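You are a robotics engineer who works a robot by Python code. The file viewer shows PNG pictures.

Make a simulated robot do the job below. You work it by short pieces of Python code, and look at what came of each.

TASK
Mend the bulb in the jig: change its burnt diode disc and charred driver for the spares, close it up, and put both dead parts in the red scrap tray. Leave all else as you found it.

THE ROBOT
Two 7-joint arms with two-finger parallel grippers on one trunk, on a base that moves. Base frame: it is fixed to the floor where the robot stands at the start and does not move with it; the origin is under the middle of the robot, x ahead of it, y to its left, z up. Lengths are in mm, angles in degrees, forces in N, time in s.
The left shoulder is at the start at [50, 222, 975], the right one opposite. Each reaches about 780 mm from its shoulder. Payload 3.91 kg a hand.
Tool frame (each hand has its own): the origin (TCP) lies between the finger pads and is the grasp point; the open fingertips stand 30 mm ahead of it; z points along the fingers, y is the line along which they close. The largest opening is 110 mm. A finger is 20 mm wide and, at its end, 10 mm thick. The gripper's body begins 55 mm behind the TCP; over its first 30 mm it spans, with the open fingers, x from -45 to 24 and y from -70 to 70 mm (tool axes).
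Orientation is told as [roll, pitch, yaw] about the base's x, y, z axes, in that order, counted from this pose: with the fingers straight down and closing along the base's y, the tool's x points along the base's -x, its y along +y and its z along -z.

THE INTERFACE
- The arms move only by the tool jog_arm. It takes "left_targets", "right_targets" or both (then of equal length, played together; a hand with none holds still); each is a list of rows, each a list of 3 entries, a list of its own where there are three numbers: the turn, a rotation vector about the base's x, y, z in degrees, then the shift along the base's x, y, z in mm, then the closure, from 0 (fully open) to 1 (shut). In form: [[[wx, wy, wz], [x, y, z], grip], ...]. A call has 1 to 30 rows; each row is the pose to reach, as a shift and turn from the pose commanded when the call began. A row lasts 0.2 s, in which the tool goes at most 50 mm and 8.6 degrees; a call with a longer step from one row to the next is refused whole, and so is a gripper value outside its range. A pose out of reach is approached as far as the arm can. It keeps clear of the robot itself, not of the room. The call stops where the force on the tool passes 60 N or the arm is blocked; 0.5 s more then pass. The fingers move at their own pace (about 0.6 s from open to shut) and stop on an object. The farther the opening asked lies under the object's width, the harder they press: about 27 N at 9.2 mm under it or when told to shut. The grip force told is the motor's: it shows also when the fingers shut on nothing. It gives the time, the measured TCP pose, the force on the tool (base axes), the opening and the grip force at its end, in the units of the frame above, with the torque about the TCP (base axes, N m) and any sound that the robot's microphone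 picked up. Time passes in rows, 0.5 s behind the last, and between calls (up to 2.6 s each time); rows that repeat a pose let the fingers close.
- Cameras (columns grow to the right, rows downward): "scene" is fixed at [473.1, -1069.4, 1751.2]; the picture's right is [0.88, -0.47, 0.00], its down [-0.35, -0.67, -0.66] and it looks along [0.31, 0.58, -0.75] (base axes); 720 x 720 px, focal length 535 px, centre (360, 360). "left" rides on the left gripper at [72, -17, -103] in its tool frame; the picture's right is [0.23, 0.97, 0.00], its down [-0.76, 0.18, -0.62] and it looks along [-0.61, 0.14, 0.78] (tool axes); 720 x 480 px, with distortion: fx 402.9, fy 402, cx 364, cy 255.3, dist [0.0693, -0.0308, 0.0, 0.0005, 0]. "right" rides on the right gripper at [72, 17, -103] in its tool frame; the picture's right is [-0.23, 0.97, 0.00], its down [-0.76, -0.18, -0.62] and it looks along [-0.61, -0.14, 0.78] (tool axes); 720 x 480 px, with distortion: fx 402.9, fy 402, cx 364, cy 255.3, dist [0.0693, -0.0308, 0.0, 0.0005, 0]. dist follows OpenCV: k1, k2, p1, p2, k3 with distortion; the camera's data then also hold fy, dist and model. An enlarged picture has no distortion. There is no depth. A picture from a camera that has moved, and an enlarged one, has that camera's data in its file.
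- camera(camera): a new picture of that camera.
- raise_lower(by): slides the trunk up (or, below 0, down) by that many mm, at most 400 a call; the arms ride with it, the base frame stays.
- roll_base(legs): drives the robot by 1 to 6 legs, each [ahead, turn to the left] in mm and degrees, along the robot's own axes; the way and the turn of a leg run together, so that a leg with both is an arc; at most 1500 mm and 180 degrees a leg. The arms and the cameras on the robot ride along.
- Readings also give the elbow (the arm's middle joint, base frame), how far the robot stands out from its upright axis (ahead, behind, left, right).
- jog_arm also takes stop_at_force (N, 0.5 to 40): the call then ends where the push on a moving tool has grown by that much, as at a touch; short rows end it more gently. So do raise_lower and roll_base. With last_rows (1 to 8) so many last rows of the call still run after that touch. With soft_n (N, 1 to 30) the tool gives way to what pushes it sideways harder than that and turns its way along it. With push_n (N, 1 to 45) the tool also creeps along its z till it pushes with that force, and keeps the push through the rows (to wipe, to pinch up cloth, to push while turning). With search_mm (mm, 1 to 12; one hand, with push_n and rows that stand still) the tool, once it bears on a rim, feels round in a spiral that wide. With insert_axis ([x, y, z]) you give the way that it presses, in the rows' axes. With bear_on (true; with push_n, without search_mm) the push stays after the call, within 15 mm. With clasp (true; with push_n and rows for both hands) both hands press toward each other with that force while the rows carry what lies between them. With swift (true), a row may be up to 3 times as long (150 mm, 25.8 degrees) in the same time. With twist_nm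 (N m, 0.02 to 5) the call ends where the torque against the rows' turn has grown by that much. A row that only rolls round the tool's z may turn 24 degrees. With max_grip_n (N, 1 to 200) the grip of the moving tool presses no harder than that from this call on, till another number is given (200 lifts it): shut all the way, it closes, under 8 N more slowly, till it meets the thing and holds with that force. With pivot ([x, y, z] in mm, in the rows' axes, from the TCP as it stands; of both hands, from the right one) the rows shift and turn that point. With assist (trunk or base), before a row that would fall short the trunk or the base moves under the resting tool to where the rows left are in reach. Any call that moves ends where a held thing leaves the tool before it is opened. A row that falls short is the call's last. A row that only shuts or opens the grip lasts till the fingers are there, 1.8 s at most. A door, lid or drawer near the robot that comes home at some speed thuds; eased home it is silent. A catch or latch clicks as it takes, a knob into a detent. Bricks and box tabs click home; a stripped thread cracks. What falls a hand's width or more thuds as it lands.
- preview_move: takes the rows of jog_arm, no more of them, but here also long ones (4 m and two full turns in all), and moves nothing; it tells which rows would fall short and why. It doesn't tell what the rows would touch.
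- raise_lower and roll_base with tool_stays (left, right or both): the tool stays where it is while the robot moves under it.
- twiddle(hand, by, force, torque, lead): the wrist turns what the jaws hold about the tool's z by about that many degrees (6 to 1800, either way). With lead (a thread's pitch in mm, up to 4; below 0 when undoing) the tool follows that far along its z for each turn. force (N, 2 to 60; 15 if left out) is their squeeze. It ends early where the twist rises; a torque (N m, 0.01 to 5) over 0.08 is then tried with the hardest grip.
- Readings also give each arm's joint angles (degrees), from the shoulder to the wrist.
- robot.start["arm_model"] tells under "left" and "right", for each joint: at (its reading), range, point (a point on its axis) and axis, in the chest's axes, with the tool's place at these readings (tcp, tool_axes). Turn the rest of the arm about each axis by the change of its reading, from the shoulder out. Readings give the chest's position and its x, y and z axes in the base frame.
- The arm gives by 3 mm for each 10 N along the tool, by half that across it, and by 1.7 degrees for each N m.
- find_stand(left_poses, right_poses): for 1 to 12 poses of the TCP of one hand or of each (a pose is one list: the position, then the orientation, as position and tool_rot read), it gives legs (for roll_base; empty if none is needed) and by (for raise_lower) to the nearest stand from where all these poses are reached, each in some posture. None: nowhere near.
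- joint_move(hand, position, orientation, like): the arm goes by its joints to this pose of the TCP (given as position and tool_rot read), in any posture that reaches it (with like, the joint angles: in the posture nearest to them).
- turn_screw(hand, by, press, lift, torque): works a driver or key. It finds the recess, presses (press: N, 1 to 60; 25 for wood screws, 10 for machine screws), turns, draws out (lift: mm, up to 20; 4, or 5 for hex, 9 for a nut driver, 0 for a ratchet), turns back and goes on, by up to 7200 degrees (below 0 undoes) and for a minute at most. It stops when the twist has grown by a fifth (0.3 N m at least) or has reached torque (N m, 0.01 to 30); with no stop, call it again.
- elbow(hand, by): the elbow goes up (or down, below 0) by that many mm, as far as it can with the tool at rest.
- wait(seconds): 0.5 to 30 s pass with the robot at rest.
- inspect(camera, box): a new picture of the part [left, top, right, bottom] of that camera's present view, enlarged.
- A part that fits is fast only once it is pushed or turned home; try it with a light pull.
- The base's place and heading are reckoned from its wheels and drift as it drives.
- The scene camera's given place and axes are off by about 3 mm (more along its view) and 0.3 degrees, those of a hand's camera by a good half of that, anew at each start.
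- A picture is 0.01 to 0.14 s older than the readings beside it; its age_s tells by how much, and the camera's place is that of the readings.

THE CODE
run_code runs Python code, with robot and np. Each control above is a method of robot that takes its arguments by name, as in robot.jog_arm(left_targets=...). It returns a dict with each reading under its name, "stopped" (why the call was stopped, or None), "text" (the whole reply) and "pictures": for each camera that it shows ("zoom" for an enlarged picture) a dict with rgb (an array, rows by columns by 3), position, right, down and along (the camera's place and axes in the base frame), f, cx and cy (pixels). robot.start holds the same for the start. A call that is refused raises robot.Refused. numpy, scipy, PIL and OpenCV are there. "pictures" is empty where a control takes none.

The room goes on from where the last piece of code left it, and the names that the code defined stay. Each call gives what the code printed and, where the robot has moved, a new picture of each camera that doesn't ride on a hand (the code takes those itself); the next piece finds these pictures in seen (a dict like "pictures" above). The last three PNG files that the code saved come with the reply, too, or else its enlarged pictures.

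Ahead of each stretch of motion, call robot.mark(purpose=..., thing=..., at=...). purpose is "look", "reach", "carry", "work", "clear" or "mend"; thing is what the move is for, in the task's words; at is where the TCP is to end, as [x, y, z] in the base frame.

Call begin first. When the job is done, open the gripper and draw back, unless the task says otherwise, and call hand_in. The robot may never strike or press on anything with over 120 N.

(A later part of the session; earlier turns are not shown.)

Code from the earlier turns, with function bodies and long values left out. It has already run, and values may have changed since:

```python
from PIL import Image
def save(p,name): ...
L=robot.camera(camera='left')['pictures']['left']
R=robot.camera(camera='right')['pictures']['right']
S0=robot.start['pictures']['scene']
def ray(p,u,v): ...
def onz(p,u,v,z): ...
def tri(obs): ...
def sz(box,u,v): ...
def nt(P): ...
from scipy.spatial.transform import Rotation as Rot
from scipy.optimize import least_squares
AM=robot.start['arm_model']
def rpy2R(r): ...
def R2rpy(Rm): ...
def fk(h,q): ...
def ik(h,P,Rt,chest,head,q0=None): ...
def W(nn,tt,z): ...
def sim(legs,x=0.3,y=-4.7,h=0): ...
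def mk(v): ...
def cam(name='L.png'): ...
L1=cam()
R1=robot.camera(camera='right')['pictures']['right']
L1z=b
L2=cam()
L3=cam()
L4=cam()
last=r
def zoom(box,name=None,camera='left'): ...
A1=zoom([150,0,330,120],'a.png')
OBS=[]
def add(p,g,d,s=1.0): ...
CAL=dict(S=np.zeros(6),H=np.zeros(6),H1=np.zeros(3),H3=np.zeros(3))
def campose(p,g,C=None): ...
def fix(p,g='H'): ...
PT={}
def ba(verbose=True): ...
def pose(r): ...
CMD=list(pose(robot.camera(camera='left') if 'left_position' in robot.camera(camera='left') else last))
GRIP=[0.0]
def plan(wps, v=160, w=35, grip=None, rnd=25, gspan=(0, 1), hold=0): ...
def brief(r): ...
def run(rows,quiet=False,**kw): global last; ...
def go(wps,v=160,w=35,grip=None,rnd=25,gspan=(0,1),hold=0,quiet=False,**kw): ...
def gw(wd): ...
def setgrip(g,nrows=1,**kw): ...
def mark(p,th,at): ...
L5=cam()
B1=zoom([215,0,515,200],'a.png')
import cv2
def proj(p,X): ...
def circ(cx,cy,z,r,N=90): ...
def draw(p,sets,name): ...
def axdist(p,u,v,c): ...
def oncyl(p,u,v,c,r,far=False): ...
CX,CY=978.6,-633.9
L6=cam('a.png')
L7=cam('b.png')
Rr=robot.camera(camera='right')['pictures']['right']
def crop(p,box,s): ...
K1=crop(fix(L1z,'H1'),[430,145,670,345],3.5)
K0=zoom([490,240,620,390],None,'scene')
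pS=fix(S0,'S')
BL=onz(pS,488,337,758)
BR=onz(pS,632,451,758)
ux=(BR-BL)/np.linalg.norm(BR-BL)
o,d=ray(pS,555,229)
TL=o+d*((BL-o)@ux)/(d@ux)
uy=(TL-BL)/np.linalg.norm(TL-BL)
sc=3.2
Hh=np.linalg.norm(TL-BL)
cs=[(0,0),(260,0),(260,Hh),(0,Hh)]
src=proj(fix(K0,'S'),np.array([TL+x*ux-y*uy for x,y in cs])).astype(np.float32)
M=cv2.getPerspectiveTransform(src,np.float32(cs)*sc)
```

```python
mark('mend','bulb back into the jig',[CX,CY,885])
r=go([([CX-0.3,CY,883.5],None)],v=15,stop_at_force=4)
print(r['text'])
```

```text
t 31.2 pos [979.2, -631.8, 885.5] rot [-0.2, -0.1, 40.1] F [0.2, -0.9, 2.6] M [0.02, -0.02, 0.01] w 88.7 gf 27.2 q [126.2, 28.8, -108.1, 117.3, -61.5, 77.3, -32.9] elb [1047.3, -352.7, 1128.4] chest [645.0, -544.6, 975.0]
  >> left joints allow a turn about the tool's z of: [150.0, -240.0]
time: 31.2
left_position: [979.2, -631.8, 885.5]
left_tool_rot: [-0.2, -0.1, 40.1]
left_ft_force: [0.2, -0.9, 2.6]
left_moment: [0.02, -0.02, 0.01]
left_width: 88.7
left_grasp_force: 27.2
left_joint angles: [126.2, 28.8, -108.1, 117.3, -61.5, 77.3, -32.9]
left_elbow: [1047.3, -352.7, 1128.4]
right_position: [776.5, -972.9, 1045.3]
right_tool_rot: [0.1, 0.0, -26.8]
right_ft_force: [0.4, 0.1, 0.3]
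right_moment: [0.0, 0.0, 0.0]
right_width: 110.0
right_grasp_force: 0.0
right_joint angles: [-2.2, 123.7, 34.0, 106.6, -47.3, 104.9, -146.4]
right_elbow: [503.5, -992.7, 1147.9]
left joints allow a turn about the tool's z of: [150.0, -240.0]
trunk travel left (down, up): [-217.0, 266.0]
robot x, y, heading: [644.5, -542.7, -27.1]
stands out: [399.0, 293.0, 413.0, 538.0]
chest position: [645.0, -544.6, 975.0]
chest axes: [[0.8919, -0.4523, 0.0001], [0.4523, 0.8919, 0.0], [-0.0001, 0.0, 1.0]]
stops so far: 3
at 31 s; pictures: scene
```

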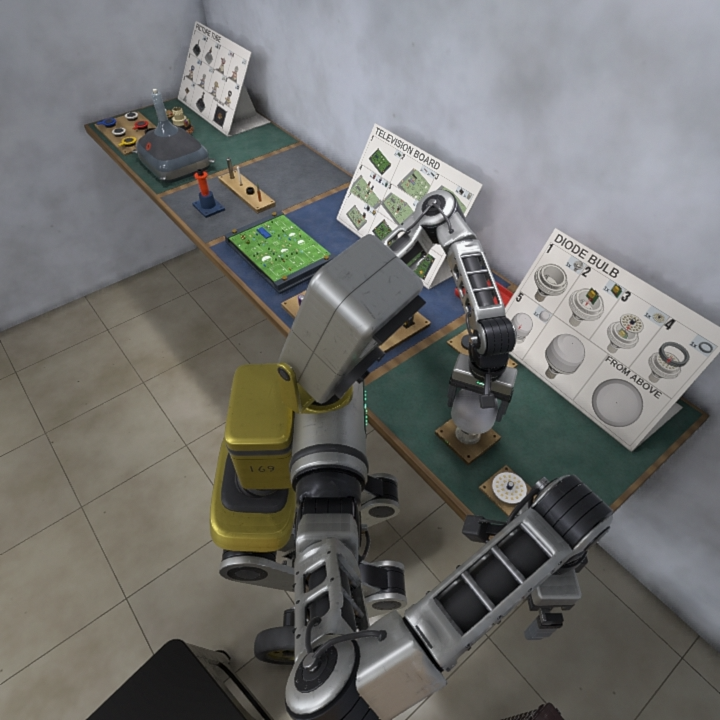

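```python
print('wicker corner',tri([(fix(S0,'S'),549,704),(Rr,270,152)]))
CH=np.array(last['chest position']);HD=np.degrees(np.arctan2(-0.4523,0.8919))
def sideR(phi,tilt=0):
    ph,ti=np.radians([phi,tilt]);z=np.array([np.cos(ph)*np.cos(ti),np.sin(ph)*np.cos(ti),-np.sin(ti)]);y=np.array([np.sin(ph),-np.cos(ph),0]);x=np.cross(y,z);return np.c_[x,y,z]
print(sideR(0))
rg=np.array(AM['right']['range']);rng=np.random.default_rng(0)
for phi in (10,25,40,55):
    Rt=sideR(phi);P=np.array([CX,CY,838])-18*Rt[:,2]
    for q0 in ([60,30,60,120,0,0,0],[20,20,30,120,0,0,0],[80,45,90,120,-90,30,0],[60,30,60,120,90,-30,0],[60,30,60,120,-90,30,90]):
        q,e=ik('right',P,Rt,CH,HD,q0)
        el=Rot.from_euler('z',HD,degrees=True).apply(fk('right',q)[2][3])+CH
        print(phi,q.round(0),round(e,1),el.round(0))
```

```text
wicker corner (array([  787.01617177, -1097.85874105,   794.06509325]), [2.49, 2.49])
[[ 0.  0.  1.]
 [ 0. -1.  0.]
 [ 1.  0. -0.]]
10 [ -36.  -21.  -39.  138. -164.   36.  -50.] 0.0 [ 512. -594.  743.]
10 [  19.   21.  -72.  138.  -39.  -56. -127.] 0.0 [ 637. -889.  708.]
10 [ -36.  -21.  -39.  138. -164.   36.  -50.] 0.0 [ 512. -594.  743.]
10 [-37. -23. -38. 138.  19. -37. 126.] 0.0 [ 512. -583.  752.]
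10 [ -36.  -21.  -39.  138. -164.   36.  -50.] 0.0 [ 512. -594.  743.]
25 [ -14.   -2.  -34.  138. -152.   44.  -31.] 0.0 [ 546. -721.  683.]
25 [  31.   33.  -73.  138.  -24.  -41. -121.] 0.0 [ 647. -958.  755.]
25 [  -9.    6.  -38.  138. -158.   40.  -18.] 0.0 [ 553. -766.  679.]
25 [  27.   32.  -70.  138.  -21.  -40. -126.] 0.0 [ 638. -949.  745.]
25 [  -5.   11.  -41.  138. -164.   38.   -8.] 0.0 [ 561. -798.  680.]
40 [   3.   16.  -35.  134. -128.   40.  -27.] 0.0 [ 585. -842.  687.]
40 [   2.   14.  -34.  134. -128.   42.  -29.] 0.0 [ 584. -832.  684.]
40 [   5.   18.  -37.  134. -130.   38.  -24.] 0.0 [ 587. -855.  690.]
40 [  39.   40.  -72.  134.   -4.  -19. -127.] 0.0 [ 646. -994.  793.]
40 [  13.   27.  -45.  134. -137.   29.   -9.] 0.0 [ 600. -909.  714.]
55 [ 23.  31. -46. 125. -94.  31. -40.] 0.0 [ 626. -943.  738.]
55 [ 21.  29. -43. 125. -95.  34. -41.] 0.0 [ 624. -933.  731.]
55 [ 12.  19. -33. 125. -99.  47. -43.] 0.0 [ 616. -877.  700.]
55 [  56.   44.  -84.  125.  -18.    2. -102.] 0.0 [  672. -1023.   850.]
55 [ 12.  19. -32. 125. -99.  48. -43.] 0.0 [ 616. -874.  699.]
at 31 s; pictures: none, as the robot has not moved
```

```python
D1=zoom([300,230,420,310],'a.png');D2=zoom([420,60,540,140],'b.png')
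Rb=Rot.from_euler('z',HD,degrees=True).as_matrix()
qn=np.array(last['right_joint angles'])
Rt=sideR(45,10);Pp=np.array([CX,CY,0])-135*sideR(45)[:,2];Pp[2]=900
qt,e=ik('right',Pp,Rt,CH,HD,[60,50,-80,130,-10,-10,-110]);print(Pp,qt.round(0),e)
for s_ in np.linspace(0,1,11):
    p_,R_,pts=fk('right',qn+(qt-qn)*s_)
    print(round(s_,1),'tcp',(Rb@p_+CH).round(0),'z',(Rb@R_[:,2]).round(2),'x',(Rb@R_[:,0]).round(2),'wr',(Rb@pts[5]+CH).round(0),'el',(Rb@pts[3]+CH).round(0))
```

```text
[ 883.14058454 -729.35941546  900.        ] [  92.   73. -105.  144.  -36.    3.  -65.] 22.461985119005654
0.0 tcp [ 775. -974. 1046.] z [-0.  0. -1.] x [-0.89  0.45  0.  ] wr [ 775. -974. 1236.] el [ 501. -991. 1149.]
0.1 tcp [ 777. -983. 1015.] z [ 0.14  0.12 -0.98] x [-0.77  0.64 -0.03] wr [  751. -1005.  1202.] el [ 473. -995. 1125.]
0.2 tcp [ 786. -984.  984.] z [ 0.28  0.23 -0.93] x [-0.63  0.78  0.  ] wr [  733. -1028.  1161.] el [  452. -1001.  1097.]
0.3 tcp [ 802. -975.  957.] z [ 0.42  0.34 -0.84] x [-0.49  0.87  0.11] wr [  723. -1039.  1118.] el [  441. -1007.  1067.]
0.4 tcp [ 824. -955.  936.] z [ 0.52  0.44 -0.73] x [-0.38  0.89  0.27] wr [  724. -1039.  1074.] el [  439. -1015.  1037.]
0.5 tcp [ 847. -927.  921.] z [ 0.6   0.53 -0.6 ] x [-0.3   0.84  0.45] wr [  733. -1028.  1034.] el [  445. -1024.  1010.]
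0.6 tcp [ 870. -891.  913.] z [ 0.65  0.6  -0.46] x [-0.24  0.74  0.63] wr [  746. -1006.  1001.] el [  459. -1033.   987.]
0.7 tcp [ 887. -851.  909.] z [ 0.67  0.66 -0.34] x [-0.18  0.59  0.78] wr [ 760. -976.  974.] el [  479. -1043.   972.]
0.8 tcp [ 898. -810.  907.] z [ 0.67  0.7  -0.25] x [-0.11  0.43  0.9 ] wr [ 770. -942.  954.] el [  503. -1051.   964.]
0.9 tcp [ 902. -772.  903.] z [ 0.67  0.72 -0.19] x [-0.01  0.26  0.96] wr [ 775. -908.  939.] el [  529. -1057.   964.]
1.0 tcp [ 899. -739.  896.] z [ 0.67  0.72 -0.17] x [0.12 0.12 0.99] wr [ 772. -877.  928.] el [  555. -1062.   973.]
at 31 s; pictures: a.png, b.png
```

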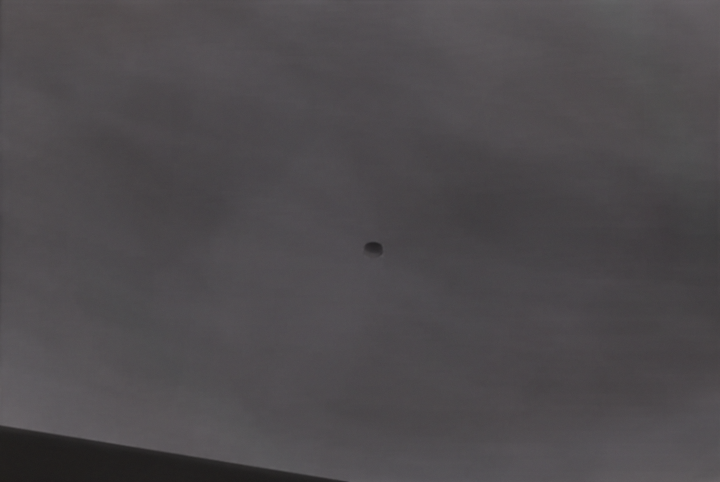

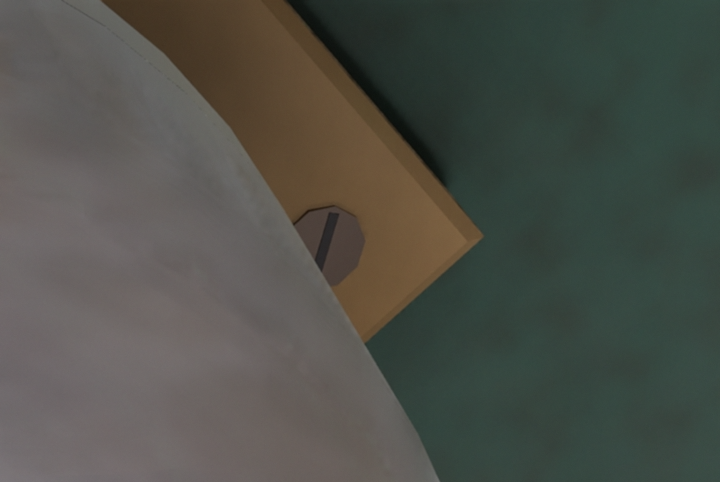

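```python
add(D2,'H',dict(J_nl=(325,247)),3);add(L6,'H',dict(dtop=(362.3,271.8)),0.7);ba()
Rt=sideR(52,3);Pp=np.array([CX,CY,0])-140*sideR(52)[:,2];Pp[2]=872
qt,e=ik('right',Pp,Rt,CH,HD,[50,58,-75,130,-20,0,-100]);print(Pp,qt.round(0),e,R2rpy(Rt))
for s_ in np.linspace(0,1,6):
    p_,R_,pts=fk('right',qn+(qt-qn)*s_)
    print(round(s_,1),'tcp',(Rb@p_+CH).round(0),'z',(Rb@R_[:,2]).round(2),'x',(Rb@R_[:,0]).round(2),'wr',(Rb@pts[5]+CH).round(0),'el',(Rb@pts[3]+CH).round(0))
```

```text
rms 0.65 {'S': [5.47, -9.44, -4.25, -0.27, 0.23, -0.36], 'H': [1.22, 0.64, -1.08, -0.22, -0.24, -0.16], 'H1': [7.55, -0.92, -0.77], 'H3': [5.08, -3.51, -0.48]} sdH [0.9  1.27 1.59 0.1  0.13 0.15]
J_nl [ 932.4 -603.1  779.2] [0.7 0.7 2.4]
J_fr [1023.4 -667.7  780.8] [0.9 1.  3.3]
J_nr [ 945.8 -681.6  779.8] [1.  0.7 2.7]
S_fl [ 999.4 -739.3  774.1] [0.6 0.8 2.8]
S_nl [ 935.2 -750.9  774.3] [1.  0.8 2.8]
S_fr [1025.  -881.8  774.7] [0.9 1.  3. ]
S_nr [ 960.9 -893.4  774.2] [0.8 1.  2.9]
knob [ 972.3 -778.5  799.9] [0.6 0.8 2.7]
dtop [ 977.9 -635.3  911. ] [0.8 0.7 2.1]
R_fr [1188.4 -526.8  778.8] [3.7 3.1 5.6]
R_nr [1125.  -538.3  778.7] [3.  3.1 5.9]
  out H dtop 355.3 327.5 [-2.1  1. ]
  out H J_nl 555 137 [-0.8  2. ]
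  out H J_nl 325 247 [ 0.4 -2.3]
[ 892.40739345 -744.2215055   872.        ] [ 50.  73. -71. 139. -15.  15. -98.] 8.073885522427517e-05 [-5.08888749e-14  8.70000000e+01 -1.28000000e+02]
0.0 tcp [ 775. -974. 1046.] z [-0.  0. -1.] x [-0.89  0.45  0.  ] wr [ 775. -974. 1236.] el [ 501. -991. 1149.]
0.2 tcp [ 790. -966.  981.] z [ 0.21  0.32 -0.92] x [-0.74  0.67  0.06] wr [  751. -1027.  1156.] el [  468. -1008.  1100.]
0.4 tcp [ 819. -932.  933.] z [ 0.4   0.58 -0.7 ] x [-0.58  0.76  0.3 ] wr [  743. -1043.  1066.] el [  455. -1023.  1045.]
0.6 tcp [ 854. -880.  905.] z [ 0.53  0.74 -0.41] x [-0.42  0.65  0.63] wr [  752. -1020.   983.] el [  464. -1036.   991.]
0.8 tcp [ 882. -816.  889.] z [ 0.59  0.79 -0.16] x [-0.24  0.37  0.9 ] wr [ 769. -965.  920.] el [  493. -1046.   946.]
1.0 tcp [ 892. -744.  872.] z [ 0.61  0.79 -0.05] x [0.03 0.04 1.  ] wr [ 776. -894.  882.] el [  537. -1053.   914.]
at 31 s; pictures: none, as the robot has not moved
```

```python
mark('reach','body of the bulb',[CX-14,CY-6,840])
r=robot.joint_move(hand='right',position=[float(x) for x in Pp],orientation=[0,87,-128],like=[float(x) for x in qt]);print(r['text']);last=r
def rcam(name='R.png'):
    p=robot.camera(camera='right')['pictures']['right']
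    if name: save(p,name)
    return p
R2=rcam();print({k:v for k,v in R2.items() if k!='rgb'})
```

```text
time: 34.6
left_position: [979.1, -631.8, 885.5]
left_tool_rot: [-0.3, -0.1, 40.0]
left_ft_force: [0.2, -0.5, 3.5]
left_moment: [0.0, -0.04, 0.01]
left_width: 88.7
left_grasp_force: 26.8
left_joint angles: [126.3, 28.8, -108.0, 117.3, -61.5, 77.3, -32.9]
left_elbow: [1047.3, -352.7, 1128.4]
right_position: [891.7, -744.9, 872.2]
right_tool_rot: [0.2, 87.0, -128.0]
right_ft_force: [-0.4, 0.2, 0.7]
right_moment: [-0.02, -0.01, 0.04]
right_width: 110.0
right_grasp_force: 0.1
right_joint angles: [47.8, 73.2, -68.6, 138.7, -18.7, 14.6, -94.2]
right_elbow: [532.7, -1054.3, 911.6]
trunk travel left (down, up): [-217.0, 266.0]
robot x, y, heading: [644.5, -542.8, -27.1]
stands out: [399.0, 293.0, 413.0, 565.0]
chest position: [645.0, -544.6, 974.9]
chest axes: [[0.8919, -0.4523, 0.0002], [0.4523, 0.8919, 0.0], [-0.0002, 0.0001, 1.0]]
stops so far: 3
{'position': array([ 844.5, -831.5,  952.1]), 'right': array([ 0.7577, -0.6115, -0.2279]), 'down': array([-0.5503, -0.4111, -0.7267]), 'along': array([ 0.3507,  0.6761, -0.648 ]), 'f': 402.9, 'cx': 364.0, 'cy': 255.3, 'fy': 402.0, 'dist': array([ 0.0693, -0.0308,  0.    ,  0.0005,  0.    ]), 'model': 'radial', 'age_s': 0.036}
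at 35 s; pictures: scene, R.png
```

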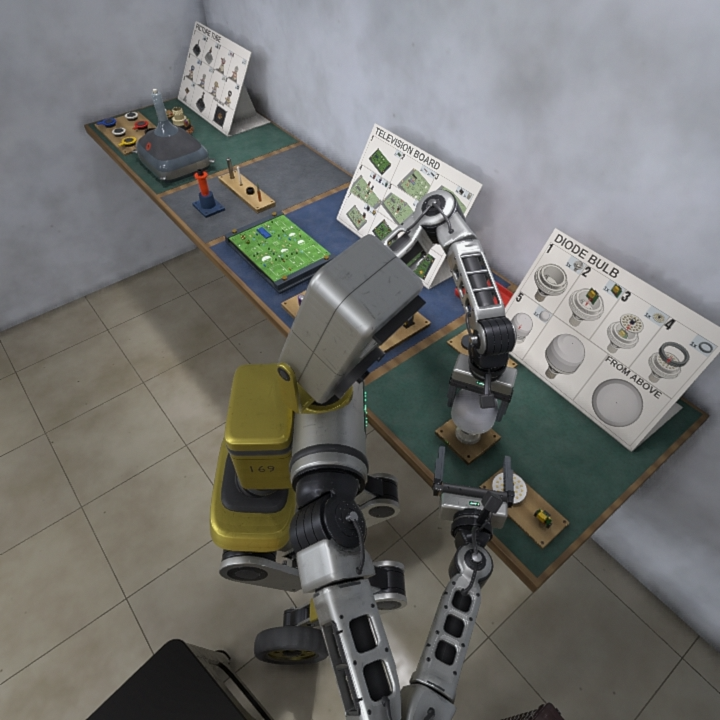

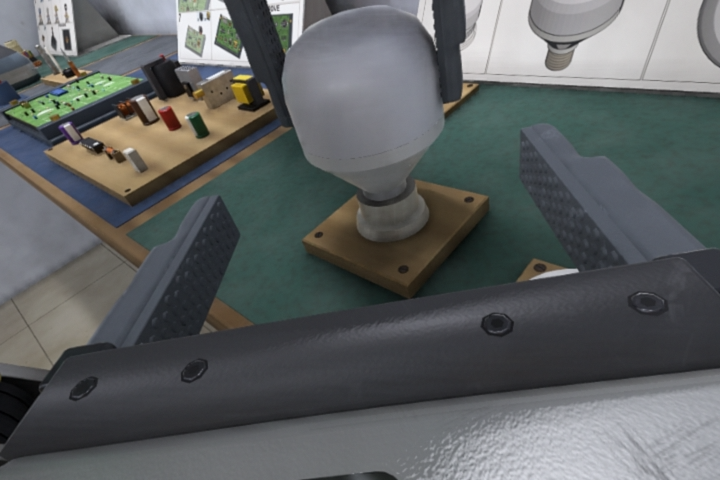

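```python
E1=zoom([245,40,485,200],'a.png','right');E2=zoom([290,160,500,300],'b.png','right');E3=zoom([480,110,600,290],'c.png','right')
```

```text
at 35 s; pictures: a.png, b.png, c.png
```

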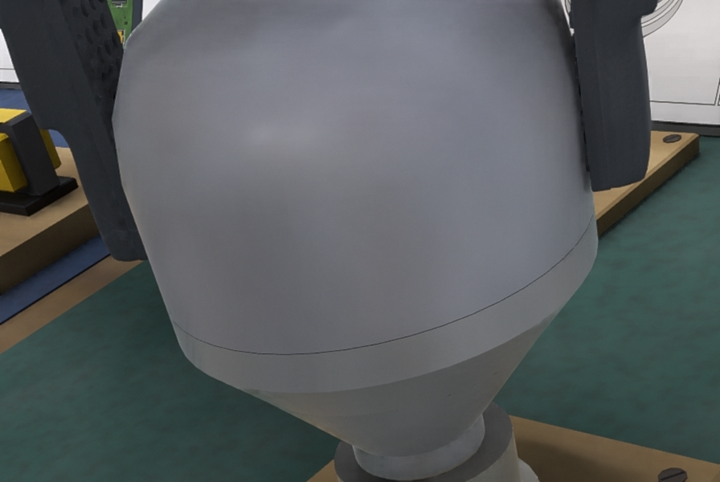

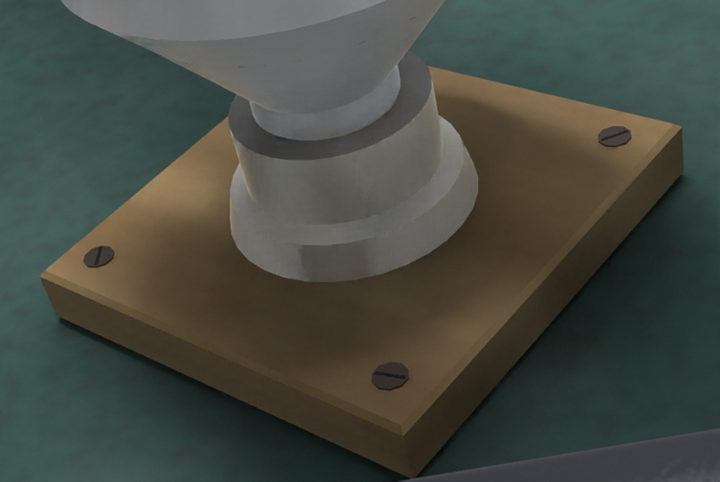

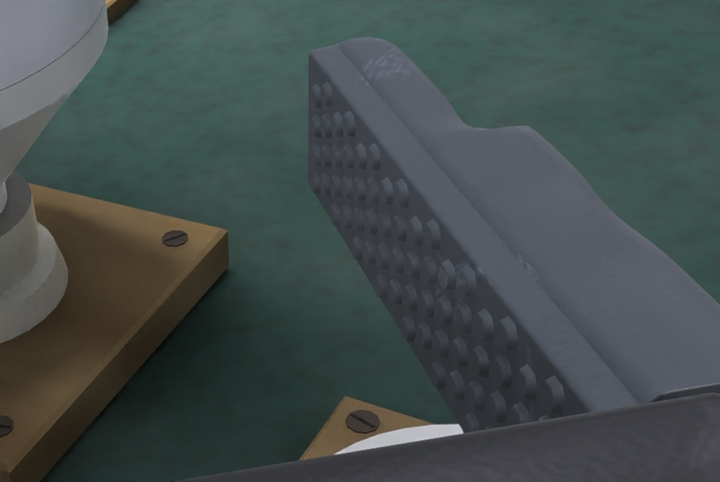

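```python
CAL['R']=np.zeros(6)
def campose(p,g,C=None):
    C=C or CAL
    Rc=np.array([p['right'],p['down'],p['along']],float).T;o=np.array(p['position'],float)
    U,_,Vt=np.linalg.svd(Rc);Rc=U@Vt
    if g=='S':
        Rd=Rot.from_rotvec(np.radians(C['S'][3:])).as_matrix();return o+C['S'][:3],Rd@Rc
    m=C['R' if g=='R' else 'H']
    o=o+Rc@m[:3];Rc=Rc@Rot.from_rotvec(np.radians(m[3:])).as_matrix()
    if g in('H1','H3'):
        Rd=Rot.from_euler('z',C[g][2],degrees=True).as_matrix();o=o+np.r_[C[g][:2],0];Rc=Rd@Rc
    return o,Rc
def ba(verbose=True):
    names=[k for k in dict.fromkeys(o[2] for o in OBS) if sum(o[2]==k for o in OBS)>1]
    X0=[tri([(o[0],o[3],o[4]) for o in OBS if o[2]==k])[0] for k in names];NP=24
    def un(x): return dict(S=x[:6],H=x[6:12],H1=x[12:15],H3=x[15:18],R=x[18:24]),dict(zip(names,x[NP:].reshape(-1,3)))
    sig=np.array([12,12,4,.3,.3,1, 1.8,1.8,2.2,.18,.18,.18, 8,8,.7, 8,8,.7,1.8,1.8,2.2,.18,.18,.18])
    ob=[o for o in OBS if o[2] in names]
    def f(x):
        C,X=un(x);res=[];cache={}
        for p,g,k,u,v,s in ob:
            if id(p) not in cache: cache[id(p)]=campose(p,g,C)
            o,Rc=cache[id(p)];c=Rc.T@(X[k]-o)
            res+=[(p['f']*c[0]/c[2]+p['cx']-u)/s,(p['f']*c[1]/c[2]+p['cy']-v)/s]
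        return np.r_[res,x[:NP]/sig]
    s=least_squares(f,np.r_[np.zeros(NP),np.ravel(X0)]);C,X=un(s.x);CAL.update(C);PT.update(X)
    sd=np.sqrt(np.diag(np.linalg.inv(s.jac.T@s.jac)))
    if verbose:
        print('rms',np.sqrt(np.mean(s.fun**2)).round(2),{k:v.round(2).tolist() for k,v in C.items()},'sdH',sd[6:12].round(2),'sdR',sd[18:24].round(2))
        for i,k in enumerate(names): print(k,X[k].round(1),sd[NP+3*i:NP+3+3*i].round(1))
        for o,e in zip(ob,s.fun[:2*len(ob)].reshape(-1,2)):
            if np.abs(e).max()>2: print('  out',o[1],o[2],o[3],o[4],e.round(1))
OBS[:]=[o for o in OBS if o[0] is not L6]
add(E2,'R',dict(J_nl=(98.5,257),J_nr=(390.5,376),J_fr=(614.5,136.5)),1.5);add(E3,'R',dict(S_fl=(362.5,421)),1.5);add(E1,'R',dict(R_fr=(672,138.5)),1.5)
ba()
def fitc(p,pts,r=None,z=None,x0=None):
    def f(x):
        rr=r if r is not None else x[2];zz=z if z is not None else x[2]
        return [np.linalg.norm(onz(p,u,v,zz)[:2]-x[:2])-rr for u,v in pts]
    s=least_squares(f,x0 or [CX,CY,850 if z is None else 30]);return s.x.round(2),np.abs(s.fun).max().round(2)
seam=[(175,325),(215,346),(285,354),(360,347),(440,326),(520,290),(570,253),(592,222)];rimb=[(190,364),(260,391),(330,393),(400,381),(480,354),(550,316),(595,262)]
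print(fitc(fix(E1,'R'),seam,r=45),fitc(fix(E1,'R'),rimb,r=45))
Jc=(PT['J_nl']+PT['J_fr'])/2;print(Jc)
print([oncyl(fix(E1,'R'),*q,Jc,45)[2].round(1) for q in seam[1:-1]],[oncyl(fix(E1,'R'),*q,Jc,45)[2].round(1) for q in rimb[1:-1]])
pl,Rl=pose(last);pr=np.array(last['right_position']);Rr_=rpy2R(last['right_tool_rot'])
def fingers(p,Rm,w): return np.array([p+Rm@[x,s*(w/2+y),z] for s in(-1,1) for x in(-10,10) for y in (0,10) for z in (30,20,10,0)])
draw(fix(E1,'R'),[fingers(pl,Rl,88.7)],'a.png');draw(fix(E3,'R'),[fingers(pr,Rr_,110)],'b.png')
```

```text
rms 0.52 {'S': [4.82, -8.92, -4.26, -0.31, 0.21, -0.36], 'H': [0.08, 0.22, -0.14, -0.24, -0.03, -0.03], 'H1': [4.86, -1.19, -0.64], 'H3': [3.67, -3.55, -0.36], 'R': [0.31, 0.03, -2.0, 0.02, 0.02, 0.02]} sdH [0.93 0.99 1.23 0.1  0.12 0.13] sdR [0.88 1.39 1.24 0.16 0.15 0.16]
J_nl [ 932.7 -602.3  777.1] [0.6 0.8 2.1]
J_fr [1024.4 -666.9  777.7] [0.7 0.8 2.3]
J_nr [ 946.4 -681.2  777.8] [0.7 0.7 2.2]
S_fl [1000.  -738.8  772.2] [0.6 0.6 2.3]
S_nl [ 935.7 -750.5  772.3] [0.9 0.7 2.6]
S_fr [1025.8 -881.5  772.4] [0.9 0.9 2.6]
S_nr [ 961.5 -893.2  771.8] [0.7 0.9 2.6]
knob [ 972.9 -778.2  797.9] [0.5 0.6 2.4]
dtop [ 977.9 -634.9  909.9] [0.8 0.7 1.9]
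R_fr [1193.8 -522.8  771. ] [1.9 1.6 2.7]
R_nr [1128.8 -534.9  771.7] [2.6 2.4 4.7]
  out H J_nl 555 137 [-1.4  2.2]
  out H J_nl 325 247 [ 0.6 -2.4]
(array([ 979.78, -632.78,  851.79]), np.float64(0.08)) (array([ 980.02, -632.05,  843.1 ]), np.float64(0.26))
[ 978.54488972 -634.6087368   777.40353614]
[np.float64(853.1), np.float64(853.0), np.float64(852.9), np.float64(852.9), np.float64(853.0), np.float64(853.0)] [np.float64(844.9), np.float64(844.6), np.float64(844.8), np.float64(844.9), np.float64(844.8)]
at 35 s; pictures: a.png, b.png
```

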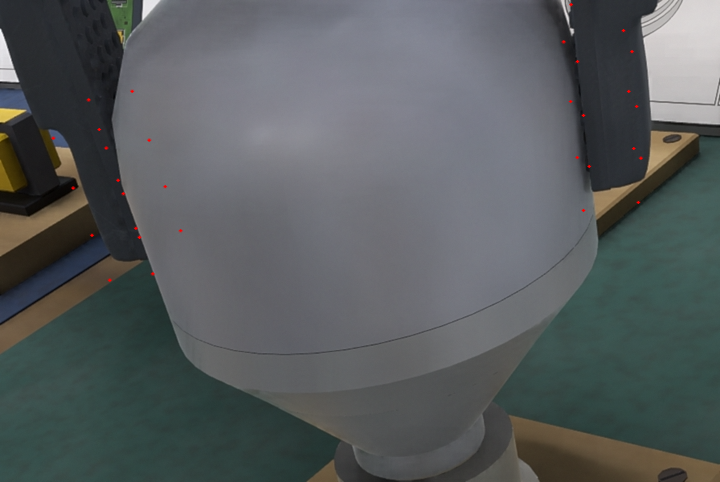

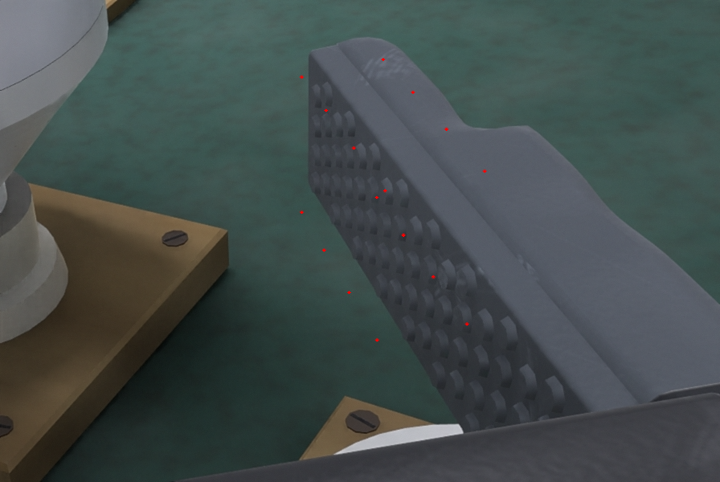

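```python
E4=zoom([165,180,285,260],'a.png','right');E5=zoom([475,110,595,190],'b.png','right')
im=np.hstack([cv2.resize(L5['rgb'][110:200,150:240],None,fx=5,fy=5,interpolation=cv2.INTER_CUBIC),cv2.resize(L5['rgb'][175:265,470:560],None,fx=5,fy=5,interpolation=cv2.INTER_CUBIC)]);Image.fromarray(im).save('c.png')
```

```text
at 35 s; pictures: a.png, b.png, c.png
```

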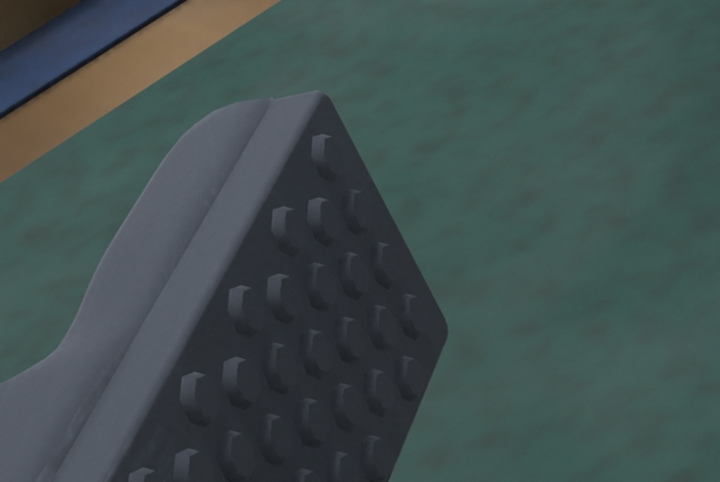

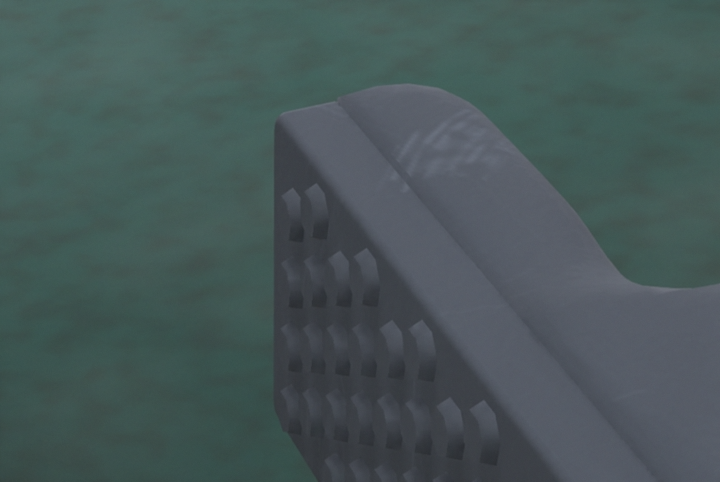

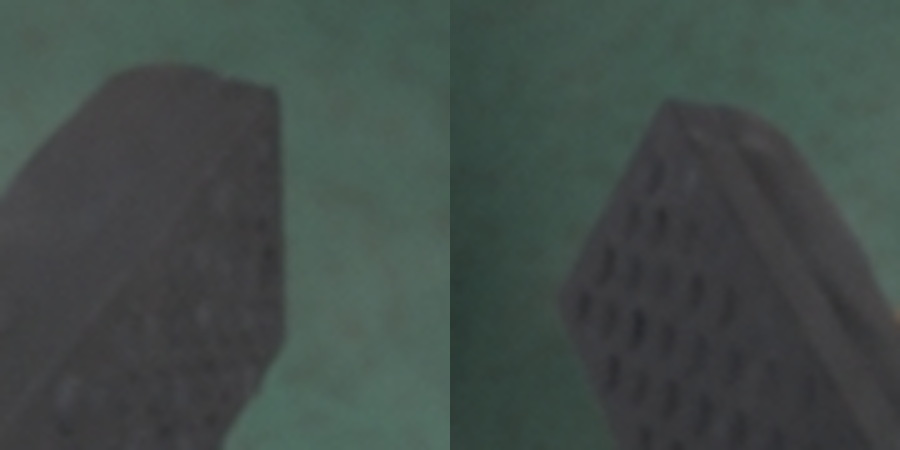

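```python
def toolpose(p,h):
    # tool pose from the camera's reported pose
    return (TC[h][0],TC[h][1])
def camtool(p,pos,Rm):
    return Rm.T@(p['position']-pos), Rm.T@np.array([p['right'],p['down'],p['along']]).T
print(camtool(E4,pr,Rr_));print(camtool(D1,pl,Rl))
def intool(p,pos,Rm):
    o,Rc=camtool(p,pos,Rm);q=dict(p);q.update(position=o,right=Rc[:,0],down=Rc[:,1],along=Rc[:,2]);return q
for p,q in [(E4,(326,90)),(E4,(450,331)),(E5,(274,114)),(E5,(274,412))]: print('R',onz(intool(p,pr,Rr_),*q,30).round(2))
for q in [(218.5,194.5),(240,235),(520.5,128),(520,178)]: print('Rfull',onz(intool(R2,pr,Rr_),*q,30).round(2))
Ln=cam(None)
for q in [(205.5,127.5),(207,178),(514,194.5),(491.5,234.5)]: print('Lfull',onz(intool(Ln,pl,Rl),*q,30).round(2))
```

```text
(array([  74.69816141,   16.47585287, -101.29235388]), array([[-2.28392696e-01, -7.60389724e-01, -6.07928712e-01],
       [ 9.73558794e-01, -1.78365286e-01, -1.42620703e-01],
       [-3.50770542e-05, -6.24435331e-01,  7.81081120e-01]]))
(array([  71.3346963 ,  -17.94742092, -104.33211963]), array([[ 0.22793814, -0.76098944, -0.60745403],
       [ 0.97372351,  0.17707048,  0.1434573 ],
       [-0.00159622, -0.62410846,  0.78132097]]))
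R [ 12.66 -52.84  30.  ]
R [ -6.11 -52.96  30.  ]
R [12.84 54.75 30.  ]
R [-5.99 54.82 30.  ]
Rfull [ 12.81 -53.22  30.  ]
Rfull [ -6.08 -53.26  30.  ]
Rfull [13.06 54.86 30.  ]
Rfull [-5.68 54.95 30.  ]
Lfull [  8.48 -57.8   30.  ]
Lfull [-10.78 -57.6   30.  ]
Lfull [ 8.4  55.07 30.  ]
Lfull [-10.73  54.74  30.  ]
at 35 s; pictures: none, as the robot has not moved
```

```python
def undist(p,u,v):
    K=np.array([[p['f'],0,p['cx']],[0,p['fy'],p['cy']],[0,0,1]])
    x,y=cv2.undistortPoints(np.array([[[u,v]]],float),K,np.array(p['dist'],float))[0,0];return p['f']*x+p['cx'],p['f']*y+p['cy']
KN=[]
for p,q,X in [(E4,(326,90),(9.5,-55.3,29.8)),(E4,(450,331),(-9.5,-55.3,29.8)),(E5,(274,114),(9.5,55.3,29.8)),(E5,(274,412),(-9.5,55.3,29.8))]: KN.append((intool(p,pr,Rr_),'R',np.array(X),*q,p['f']*0.002))
for q,X in [((205.5,127.5),(9.5,-55.3,29.8)),((207,178),(-9.5,-55.3,29.8)),((514,194.5),(9.5,55.3,29.8)),((491.5,234.5),(-9.5,55.3,29.8))]: KN.append((intool(Ln,pl,Rl),'H',np.array(X),*undist(Ln,*q),1.0))
def ba(verbose=True):
    names=[k for k in dict.fromkeys(o[2] for o in OBS) if sum(o[2]==k for o in OBS)>1]
    X0=[tri([(o[0],o[3],o[4]) for o in OBS if o[2]==k])[0] for k in names];NP=24
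    def un(x): return dict(S=x[:6],H=x[6:12],H1=x[12:15],H3=x[15:18],R=x[18:24]),dict(zip(names,x[NP:].reshape(-1,3)))
    sig=np.array([12,12,4,.3,.3,1, 1.8,1.8,2.2,.18,.18,.18, 8,8,.7, 8,8,.7,1.8,1.8,2.2,.18,.18,.18])
    ob=[o[:5]+(max(o[5],o[0]['f']*0.0012) if o[1]!='S' else o[5],) for o in OBS if o[2] in names]+KN
    def f(x):
        C,X=un(x);res=[];cache={}
        for p,g,k,u,v,s in ob:
            if id(p) not in cache: cache[id(p)]=campose(p,g,C)
            o,Rc=cache[id(p)];c=Rc.T@((X[k] if isinstance(k,str) else k)-o)
            res+=[(p['f']*c[0]/c[2]+p['cx']-u)/s,(p['f']*c[1]/c[2]+p['cy']-v)/s]
        return np.r_[res,x[:NP]/sig]
    s=least_squares(f,np.r_[np.zeros(NP),np.ravel(X0)]);C,X=un(s.x);CAL.update(C);PT.update(X)
    sd=np.sqrt(np.diag(np.linalg.inv(s.jac.T@s.jac)))
    if verbose:
        print('rms',np.sqrt(np.mean(s.fun**2)).round(2),{k:v.round(2).tolist() for k,v in C.items()},'sdH',sd[6:12].round(2),'sdR',sd[18:24].round(2))
        for i,k in enumerate(names): print(k,X[k].round(1),sd[NP+3*i:NP+3+3*i].round(1))
        for o,e in zip(ob,s.fun[:2*len(ob)].reshape(-1,2)):
            if np.abs(e).max()>2: print('  out',o[1],o[2],o[3],o[4],e.round(1))
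ba()
print(fitc(fix(E1,'R'),seam,r=45),fitc(fix(E1,'R'),rimb,r=45))
Jc=(PT['J_nl']+PT['J_fr'])/2;print(Jc)
print([oncyl(fix(E1,'R'),*q,Jc,45)[2].round(1) for q in seam[1:-1]],[oncyl(fix(E1,'R'),*q,Jc,45)[2].round(1) for q in rimb[1:-1]])
draw(fix(E1,'R'),[fingers(pl,Rl,88.7)],'a.png')
```

```text
rms 0.58 {'S': [0.44, -9.69, -3.24, -0.38, 0.15, -0.3], 'H': [1.9, -1.37, 1.83, -0.17, -0.1, -0.12], 'H1': [1.9, -1.14, -0.64], 'H3': [0.94, -4.01, -0.22], 'R': [-0.18, 3.35, -1.8, -0.04, -0.0, 0.05]} sdH [0.37 0.29 0.43 0.07 0.11 0.09] sdR [0.38 0.45 0.39 0.15 0.11 0.11]
J_nl [ 931.3 -601.1  772.7] [0.3 0.5 0.8]
J_fr [1024.7 -665.4  772.3] [0.6 0.6 1.1]
J_nr [ 945.5 -680.2  772.9] [0.5 0.5 0.9]
S_fl [1000.4 -738.1  766.4] [0.6 0.4 1. ]
S_nl [ 935.1 -750.   767.2] [0.9 0.6 1.6]
S_fr [1026.4 -881.7  766.8] [0.8 0.7 1.7]
S_nr [ 961.6 -893.5  766.2] [0.7 0.7 1.6]
knob [ 973.1 -777.6  792.5] [0.5 0.4 1.3]
dtop [ 977.  -633.6  905.7] [0.4 0.4 0.8]
R_fr [1194.3 -521.   766.4] [1.6 1.4 1.9]
R_nr [1130.  -532.3  765.2] [2.8 2.5 4.8]
  out H J_nl 555 137 [-0.8  2.7]
  out H J_nl 325 247 [ 0.5 -2.7]
(array([ 977.44, -633.87,  849.22]), np.float64(0.09)) (array([ 977.68, -633.12,  840.52]), np.float64(0.28))
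[ 978.02220015 -633.25142911  772.50126044]
[np.float64(848.7), np.float64(848.8), np.float64(848.7), np.float64(848.8), np.float64(848.8), np.float64(848.8)] [np.float64(840.4), np.float64(840.3), np.float64(840.5), np.float64(840.7), np.float64(840.4)]
at 35 s; pictures: a.png
```

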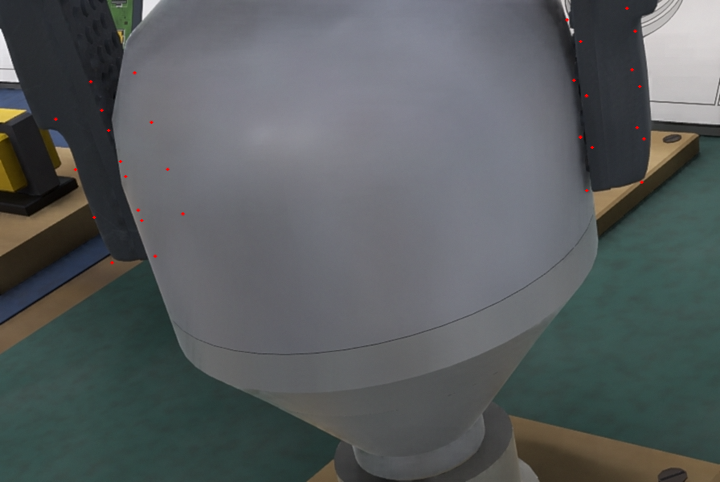

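```python
CX,CY=978.0,-633.3
RC=[np.array(Pp),rpy2R([0,87,-128])];RG=[0.0]
def rplan(wps,**kw):
    sv=(list(CMD),GRIP[0]);CMD[:]=RC;GRIP[0]=RG[0]
    try: return plan(wps,**kw)
    finally: CMD[:]=sv[0];GRIP[0]=sv[1]
def rbrief(r): print('  RIGHT pos',r['right_position'],'axes z',rpy2R(r['right_tool_rot'])[:,2].round(3),'y',rpy2R(r['right_tool_rot'])[:,1].round(3),'F',r['right_ft_force'],'M',r['right_moment'],'w',r['right_width'],'gf',r['right_grasp_force'],'q',r['right_joint angles'],'elb',r['right_elbow'])
def rrun(rows,**kw):
    global last
    r=robot.jog_arm(right_targets=rows,**kw);last=r;RG[0]=rows[-1][2]
    if r['stopped']: RC[:]=[np.array(r['right_position']),rpy2R(r['right_tool_rot'])]
    else: RC[0]=RC[0]+np.array(rows[-1][1]);RC[1]=Rot.from_rotvec(np.radians(rows[-1][0])).as_matrix()@RC[1]
    brief(r);rbrief(r);return r
def rp(back,phi,z): return (np.array([CX,CY,z])-back*sideR(phi)[:,2],[0,90,phi-180])
rows=rplan([rp(95,42,839),rp(52,33,837.6),rp(12,23,837.6)],v=90,w=25,hold=1)
pv=robot.preview_move(right_targets=rows)['text'];print(len(rows),pv)
if pv.startswith('every row'):
    mark('reach','body of the bulb',rp(12,23,837.6)[0]);rrun(rows);R3=rcam();zoom([410,370,530,490],'c.png','scene')
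```

```text
12 every row is in reach
t 37.1 pos [979.1, -631.8, 885.5] rot [-0.3, -0.1, 40.0] F [0.4, -0.6, 2.5] M [-0.03, -0.01, 0.02] w 88.7 gf 26.8 q [126.3, 28.8, -108.0, 117.2, -61.4, 77.3, -32.9] elb [1042.3, -354.1, 1124.6] chest [645.0, -544.6, 974.7]
  >> right joints allow a turn about the tool's z of: [140.0, -140.0]
  RIGHT pos [966.9, -635.7, 838.1] axes z [0.921 0.391 0.002] y [ 0.391 -0.921 -0.003] F [-0.1, 0.5, -0.3] M [-0.01, 0.01, 0.0] w 110.0 gf 0.0 q [36.1, 31.7, -78.5, 137.2, -28.4, -46.0, -114.6] elb [666.8, -961.3, 764.5]
at 37 s; pictures: scene, R.png, c.png
```

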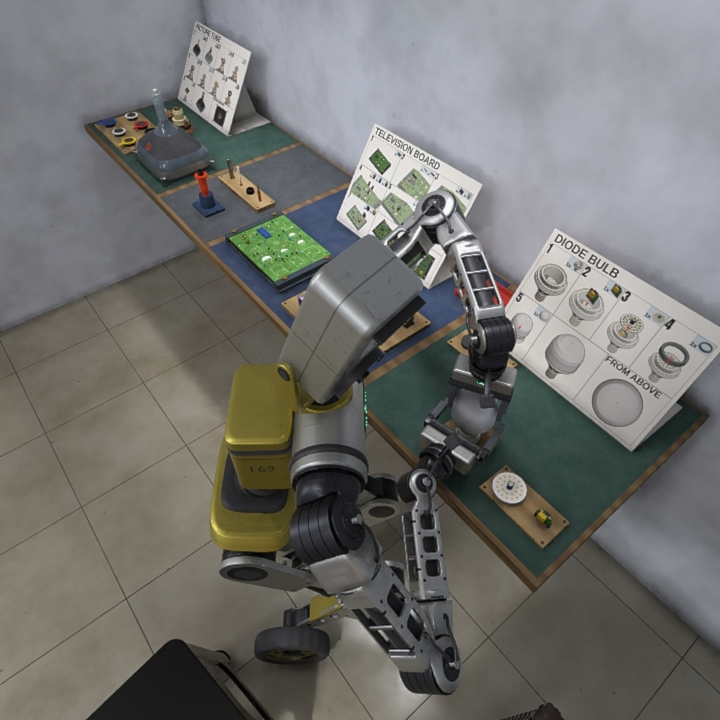

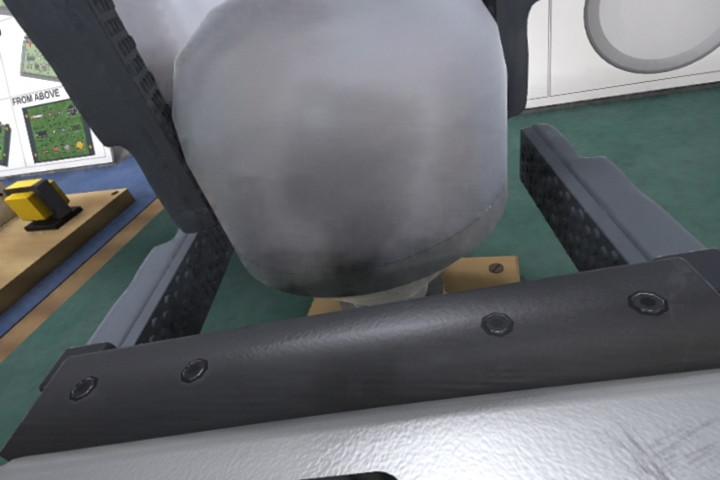

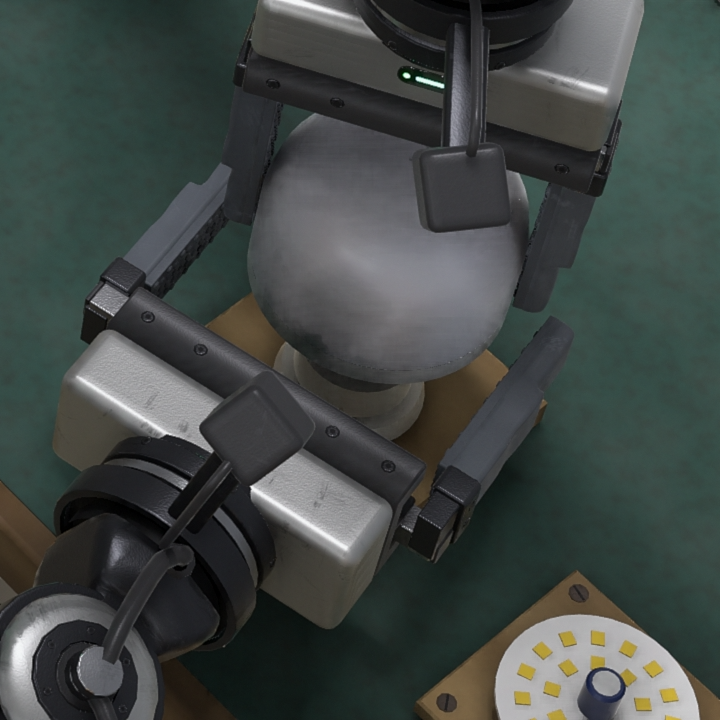

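```python
F1=zoom([205,110,550,340],None,'right')
g=F1['rgb'].astype(float);F1e=dict(F1);F1e['rgb']=np.clip((g-30)*2.0,0,255).astype(np.uint8)
save(F1e,'a.png')
draw(fix(F1e,'R'),[circ(CX,CY,848.8,45,40),circ(CX,CY,840.5,45,40),fingers(np.array(last['right_position']),rpy2R(last['right_tool_rot']),110),PT['J_fr']],'b.png')
```

```text
at 37 s; pictures: a.png, b.png
```

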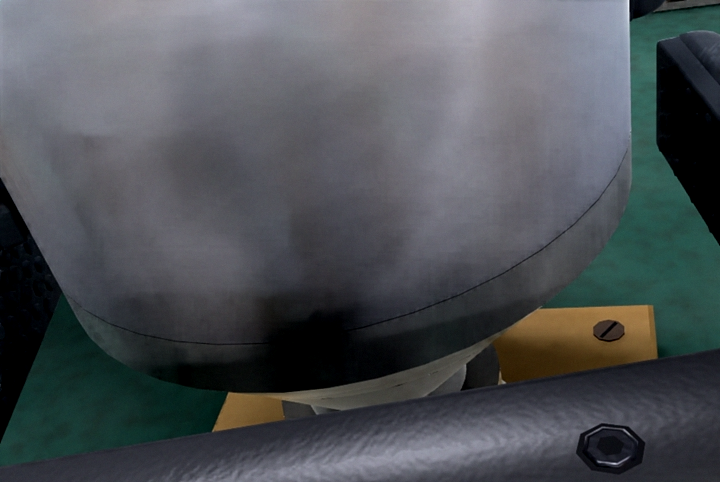

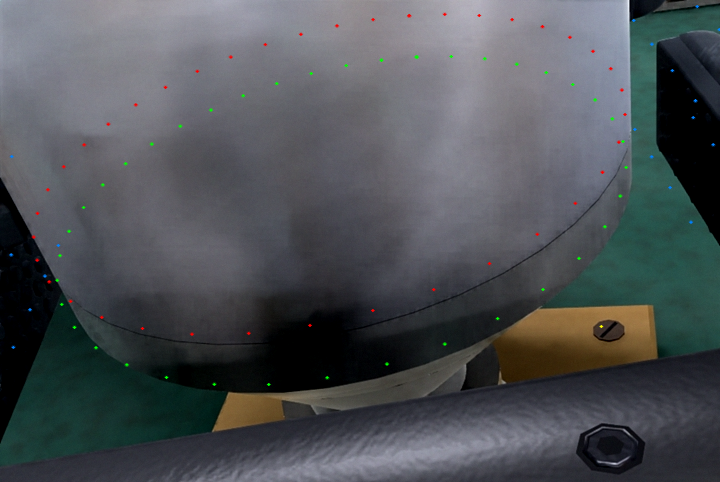

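```python
CT={'right':camtool(R2,pr,Rr_),'left':camtool(Ln,pl,Rl)}
print(CT['right'][0],camtool(R,np.array(robot.start['right_position']),rpy2R(robot.start['right_tool_rot']))[0],camtool(L,np.array(robot.start['left_position']),rpy2R(robot.start['left_tool_rot']))[0])
def toolof(p,h):
    Rc=np.array([p['right'],p['down'],p['along']]).T;Rm=Rc@CT[h][1].T;return p['position']-Rm@CT[h][0],Rm
print(R3['position'],F1['position'],toolof(F1,'right')[0],toolof(R3,'right')[0])
print(R2['position'],E1['position'],E4['position'])
print(L5['position'],B1['position'],L4['position'],A1['position'],D1['position'],Ln['position'])
rr=robot.camera(camera='right');print(rr['text'])
print(robot.preview_move(right_targets=[[[0,0,0],[0,0,0],0]]))
```

```text
[  74.69816141   16.47585287 -101.29235388] [  72.07318666   15.42581487 -103.8       ] [  71.88562863  -17.80961248 -105.2947012 ]
[ 879.2 -693.7  909.1] [ 879.2 -693.7  909.1] [ 966.31728496 -639.00410346  834.73456196] [ 966.31728496 -639.00410346  834.73456196]
[ 844.5 -831.5  952.1] [ 844.5 -831.5  952.1] [ 844.5 -831.5  952.1]
[ 934.4 -691.2 1079.7] [ 934.4 -691.2 1079.7] [ 931.9 -709.3 1184.8] [ 931.9 -709.3 1184.8] [ 935.5 -691.1  989.8] [ 935.5 -691.1  989.8]
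taken
{'stopped': None, 'text': 'every row is in reach', 'every row is in reach': '', 'pictures': {}}
at 37 s; pictures: scene
```

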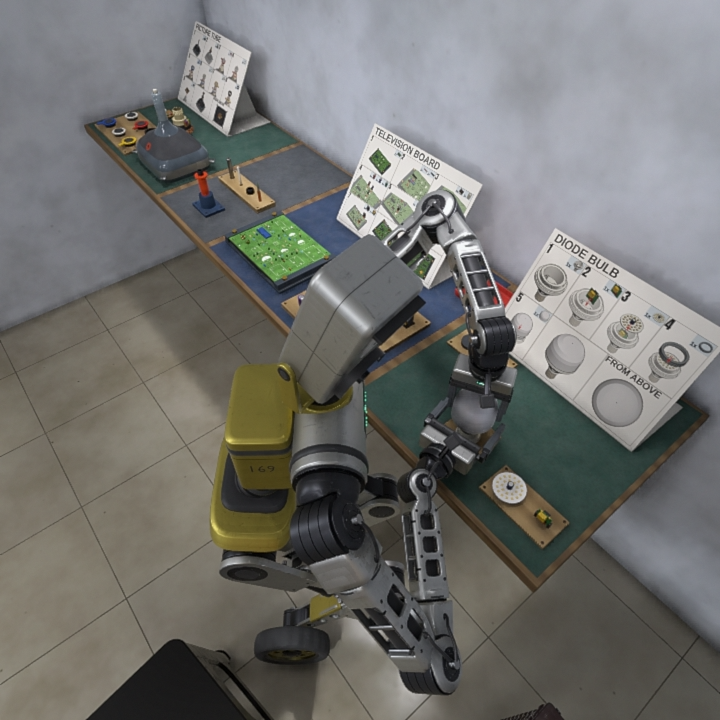

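```python
for nm,p,tcp in [('L4',L4,[1003.2,-728.6,1080.2]),('L5',L5,[978.3,-632.7,976.4]),('L6',L6,[977.8,-632.2,886.3]),('L7',L7,[979.3,-632.2,901.2]),('Ln',Ln,[979.1,-631.8,885.5]),('L3',L3,[719.9,-601.1,1080.5]),('L2',L2,[603.8,-674.1,1079.3]),('L1',L1,[589,-673.4,1080.2]),('L',L,[403.3,.5,1080.4])]:
    _,Rm=toolof(p,'left');print(nm,p['position'],(Rm.T@(p['position']-tcp)).round(2),R2rpy(Rm).round(2), (p['position']-Rm@[72,-17,-103]).round(1))
for nm,p,tcp in [('R',R,[311.4,-322.4,1044.5]),('R1',R1,[255.1,-706.9,1045]),('Rr',Rr,[776.4,-973,1045.2]),('R2',R2,pr),('R3',R3,[966.9,-635.7,838.1])]:
    _,Rm=toolof(p,'right');print(nm,p['position'],(Rm.T@(p['position']-tcp)).round(2),(p['position']-Rm@[72,17,-103]).round(1))
def shift(p,q,box):
    a_=cv2.cvtColor(p['rgb'],cv2.COLOR_RGB2GRAY).astype(np.float32)[box[1]:box[3],box[0]:box[2]];b_=cv2.cvtColor(q['rgb'],cv2.COLOR_RGB2GRAY).astype(np.float32)[box[1]:box[3],box[0]:box[2]]
    return cv2.findTransformECC(a_,b_,np.eye(2,3,dtype=np.float32),cv2.MOTION_TRANSLATION)[1][:,2]
print(shift(L6,Ln,[484,80,515,118]),shift(L6,Ln,[222,90,246,116]))
Image.fromarray(np.vstack([cv2.resize(p['rgb'][60:140,220:520],None,fx=3,fy=3,interpolation=cv2.INTER_CUBIC) for p in (L6,Ln)])).save('a.png')
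```

```text
L4 [ 931.9 -709.3 1184.8] [  72.42  -15.13 -104.52] [ -0.     0.06 -26.97] [1003.7 -726.8 1081.7]
L5 [ 934.4 -691.2 1079.7] [  71.45  -17.11 -103.08] [-0.34  0.1  40.08] [ 978.8 -632.4  976.5]
L6 [ 936.2 -691.4  989.9] [  69.83  -19.15 -103.57] [-0.28 -0.05 39.96] [ 980.9 -632.5  886.9]
L7 [ 936.1 -692.  1004.8] [  71.44  -18.46 -103.6 ] [-0.21 -0.05 39.96] [ 980.7 -632.9  901.8]
Ln [ 935.5 -691.1  989.8] [  71.34  -17.94 -104.33] [-0.3 -0.1 40. ] [ 980.2 -632.1  886.8]
L3 [ 659.5 -559.5 1184.4] [  71.68  -16.15 -103.8 ] [ -0.09   0.05 -47.15] [ 720.8 -600.8 1081.3]
L2 [ 559.7 -613.5 1184.3] [  73.13  -16.92 -104.92] [-3.000e-02  5.000e-02 -6.696e+01] [ 603.4 -673.  1081.2]
L1 [ 547.2 -612.4 1184.3] [  72.15  -16.68 -104.02] [-9.000e-02  4.000e-02 -6.848e+01] [ 589.3 -673.1 1081.2]
L [ 331.2  -17.  1185.6] [  72.13  -17.68 -105.15] [-0.09  0.02 -0.02] [ 4.0320e+02 -2.0000e-01  1.0826e+03]
R [ 239.3 -307.1 1148.3] [  72.15   15.27 -103.77] [ 311.3 -324.1 1045.3]
R1 [ 244.  -633.5 1148.9] [  72.49   16.56 -103.81] [ 254.5 -706.6 1045.8]
Rr [ 718.3 -926.4 1150.3] [  73.06   15.35 -104.98] [ 774.7 -974.  1047.2]
R2 [ 844.5 -831.5  952.1] [  74.69   16.48 -101.3 ] [ 892.4 -743.1  874.8]
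R3 [ 879.2 -693.7  909.1] [  71.32   19.3  -103.13] [ 967.7 -637.9  837.4]
[-1.5363035  0.2230548] [-1.8335922   0.09340903]
at 37 s; pictures: a.png
```

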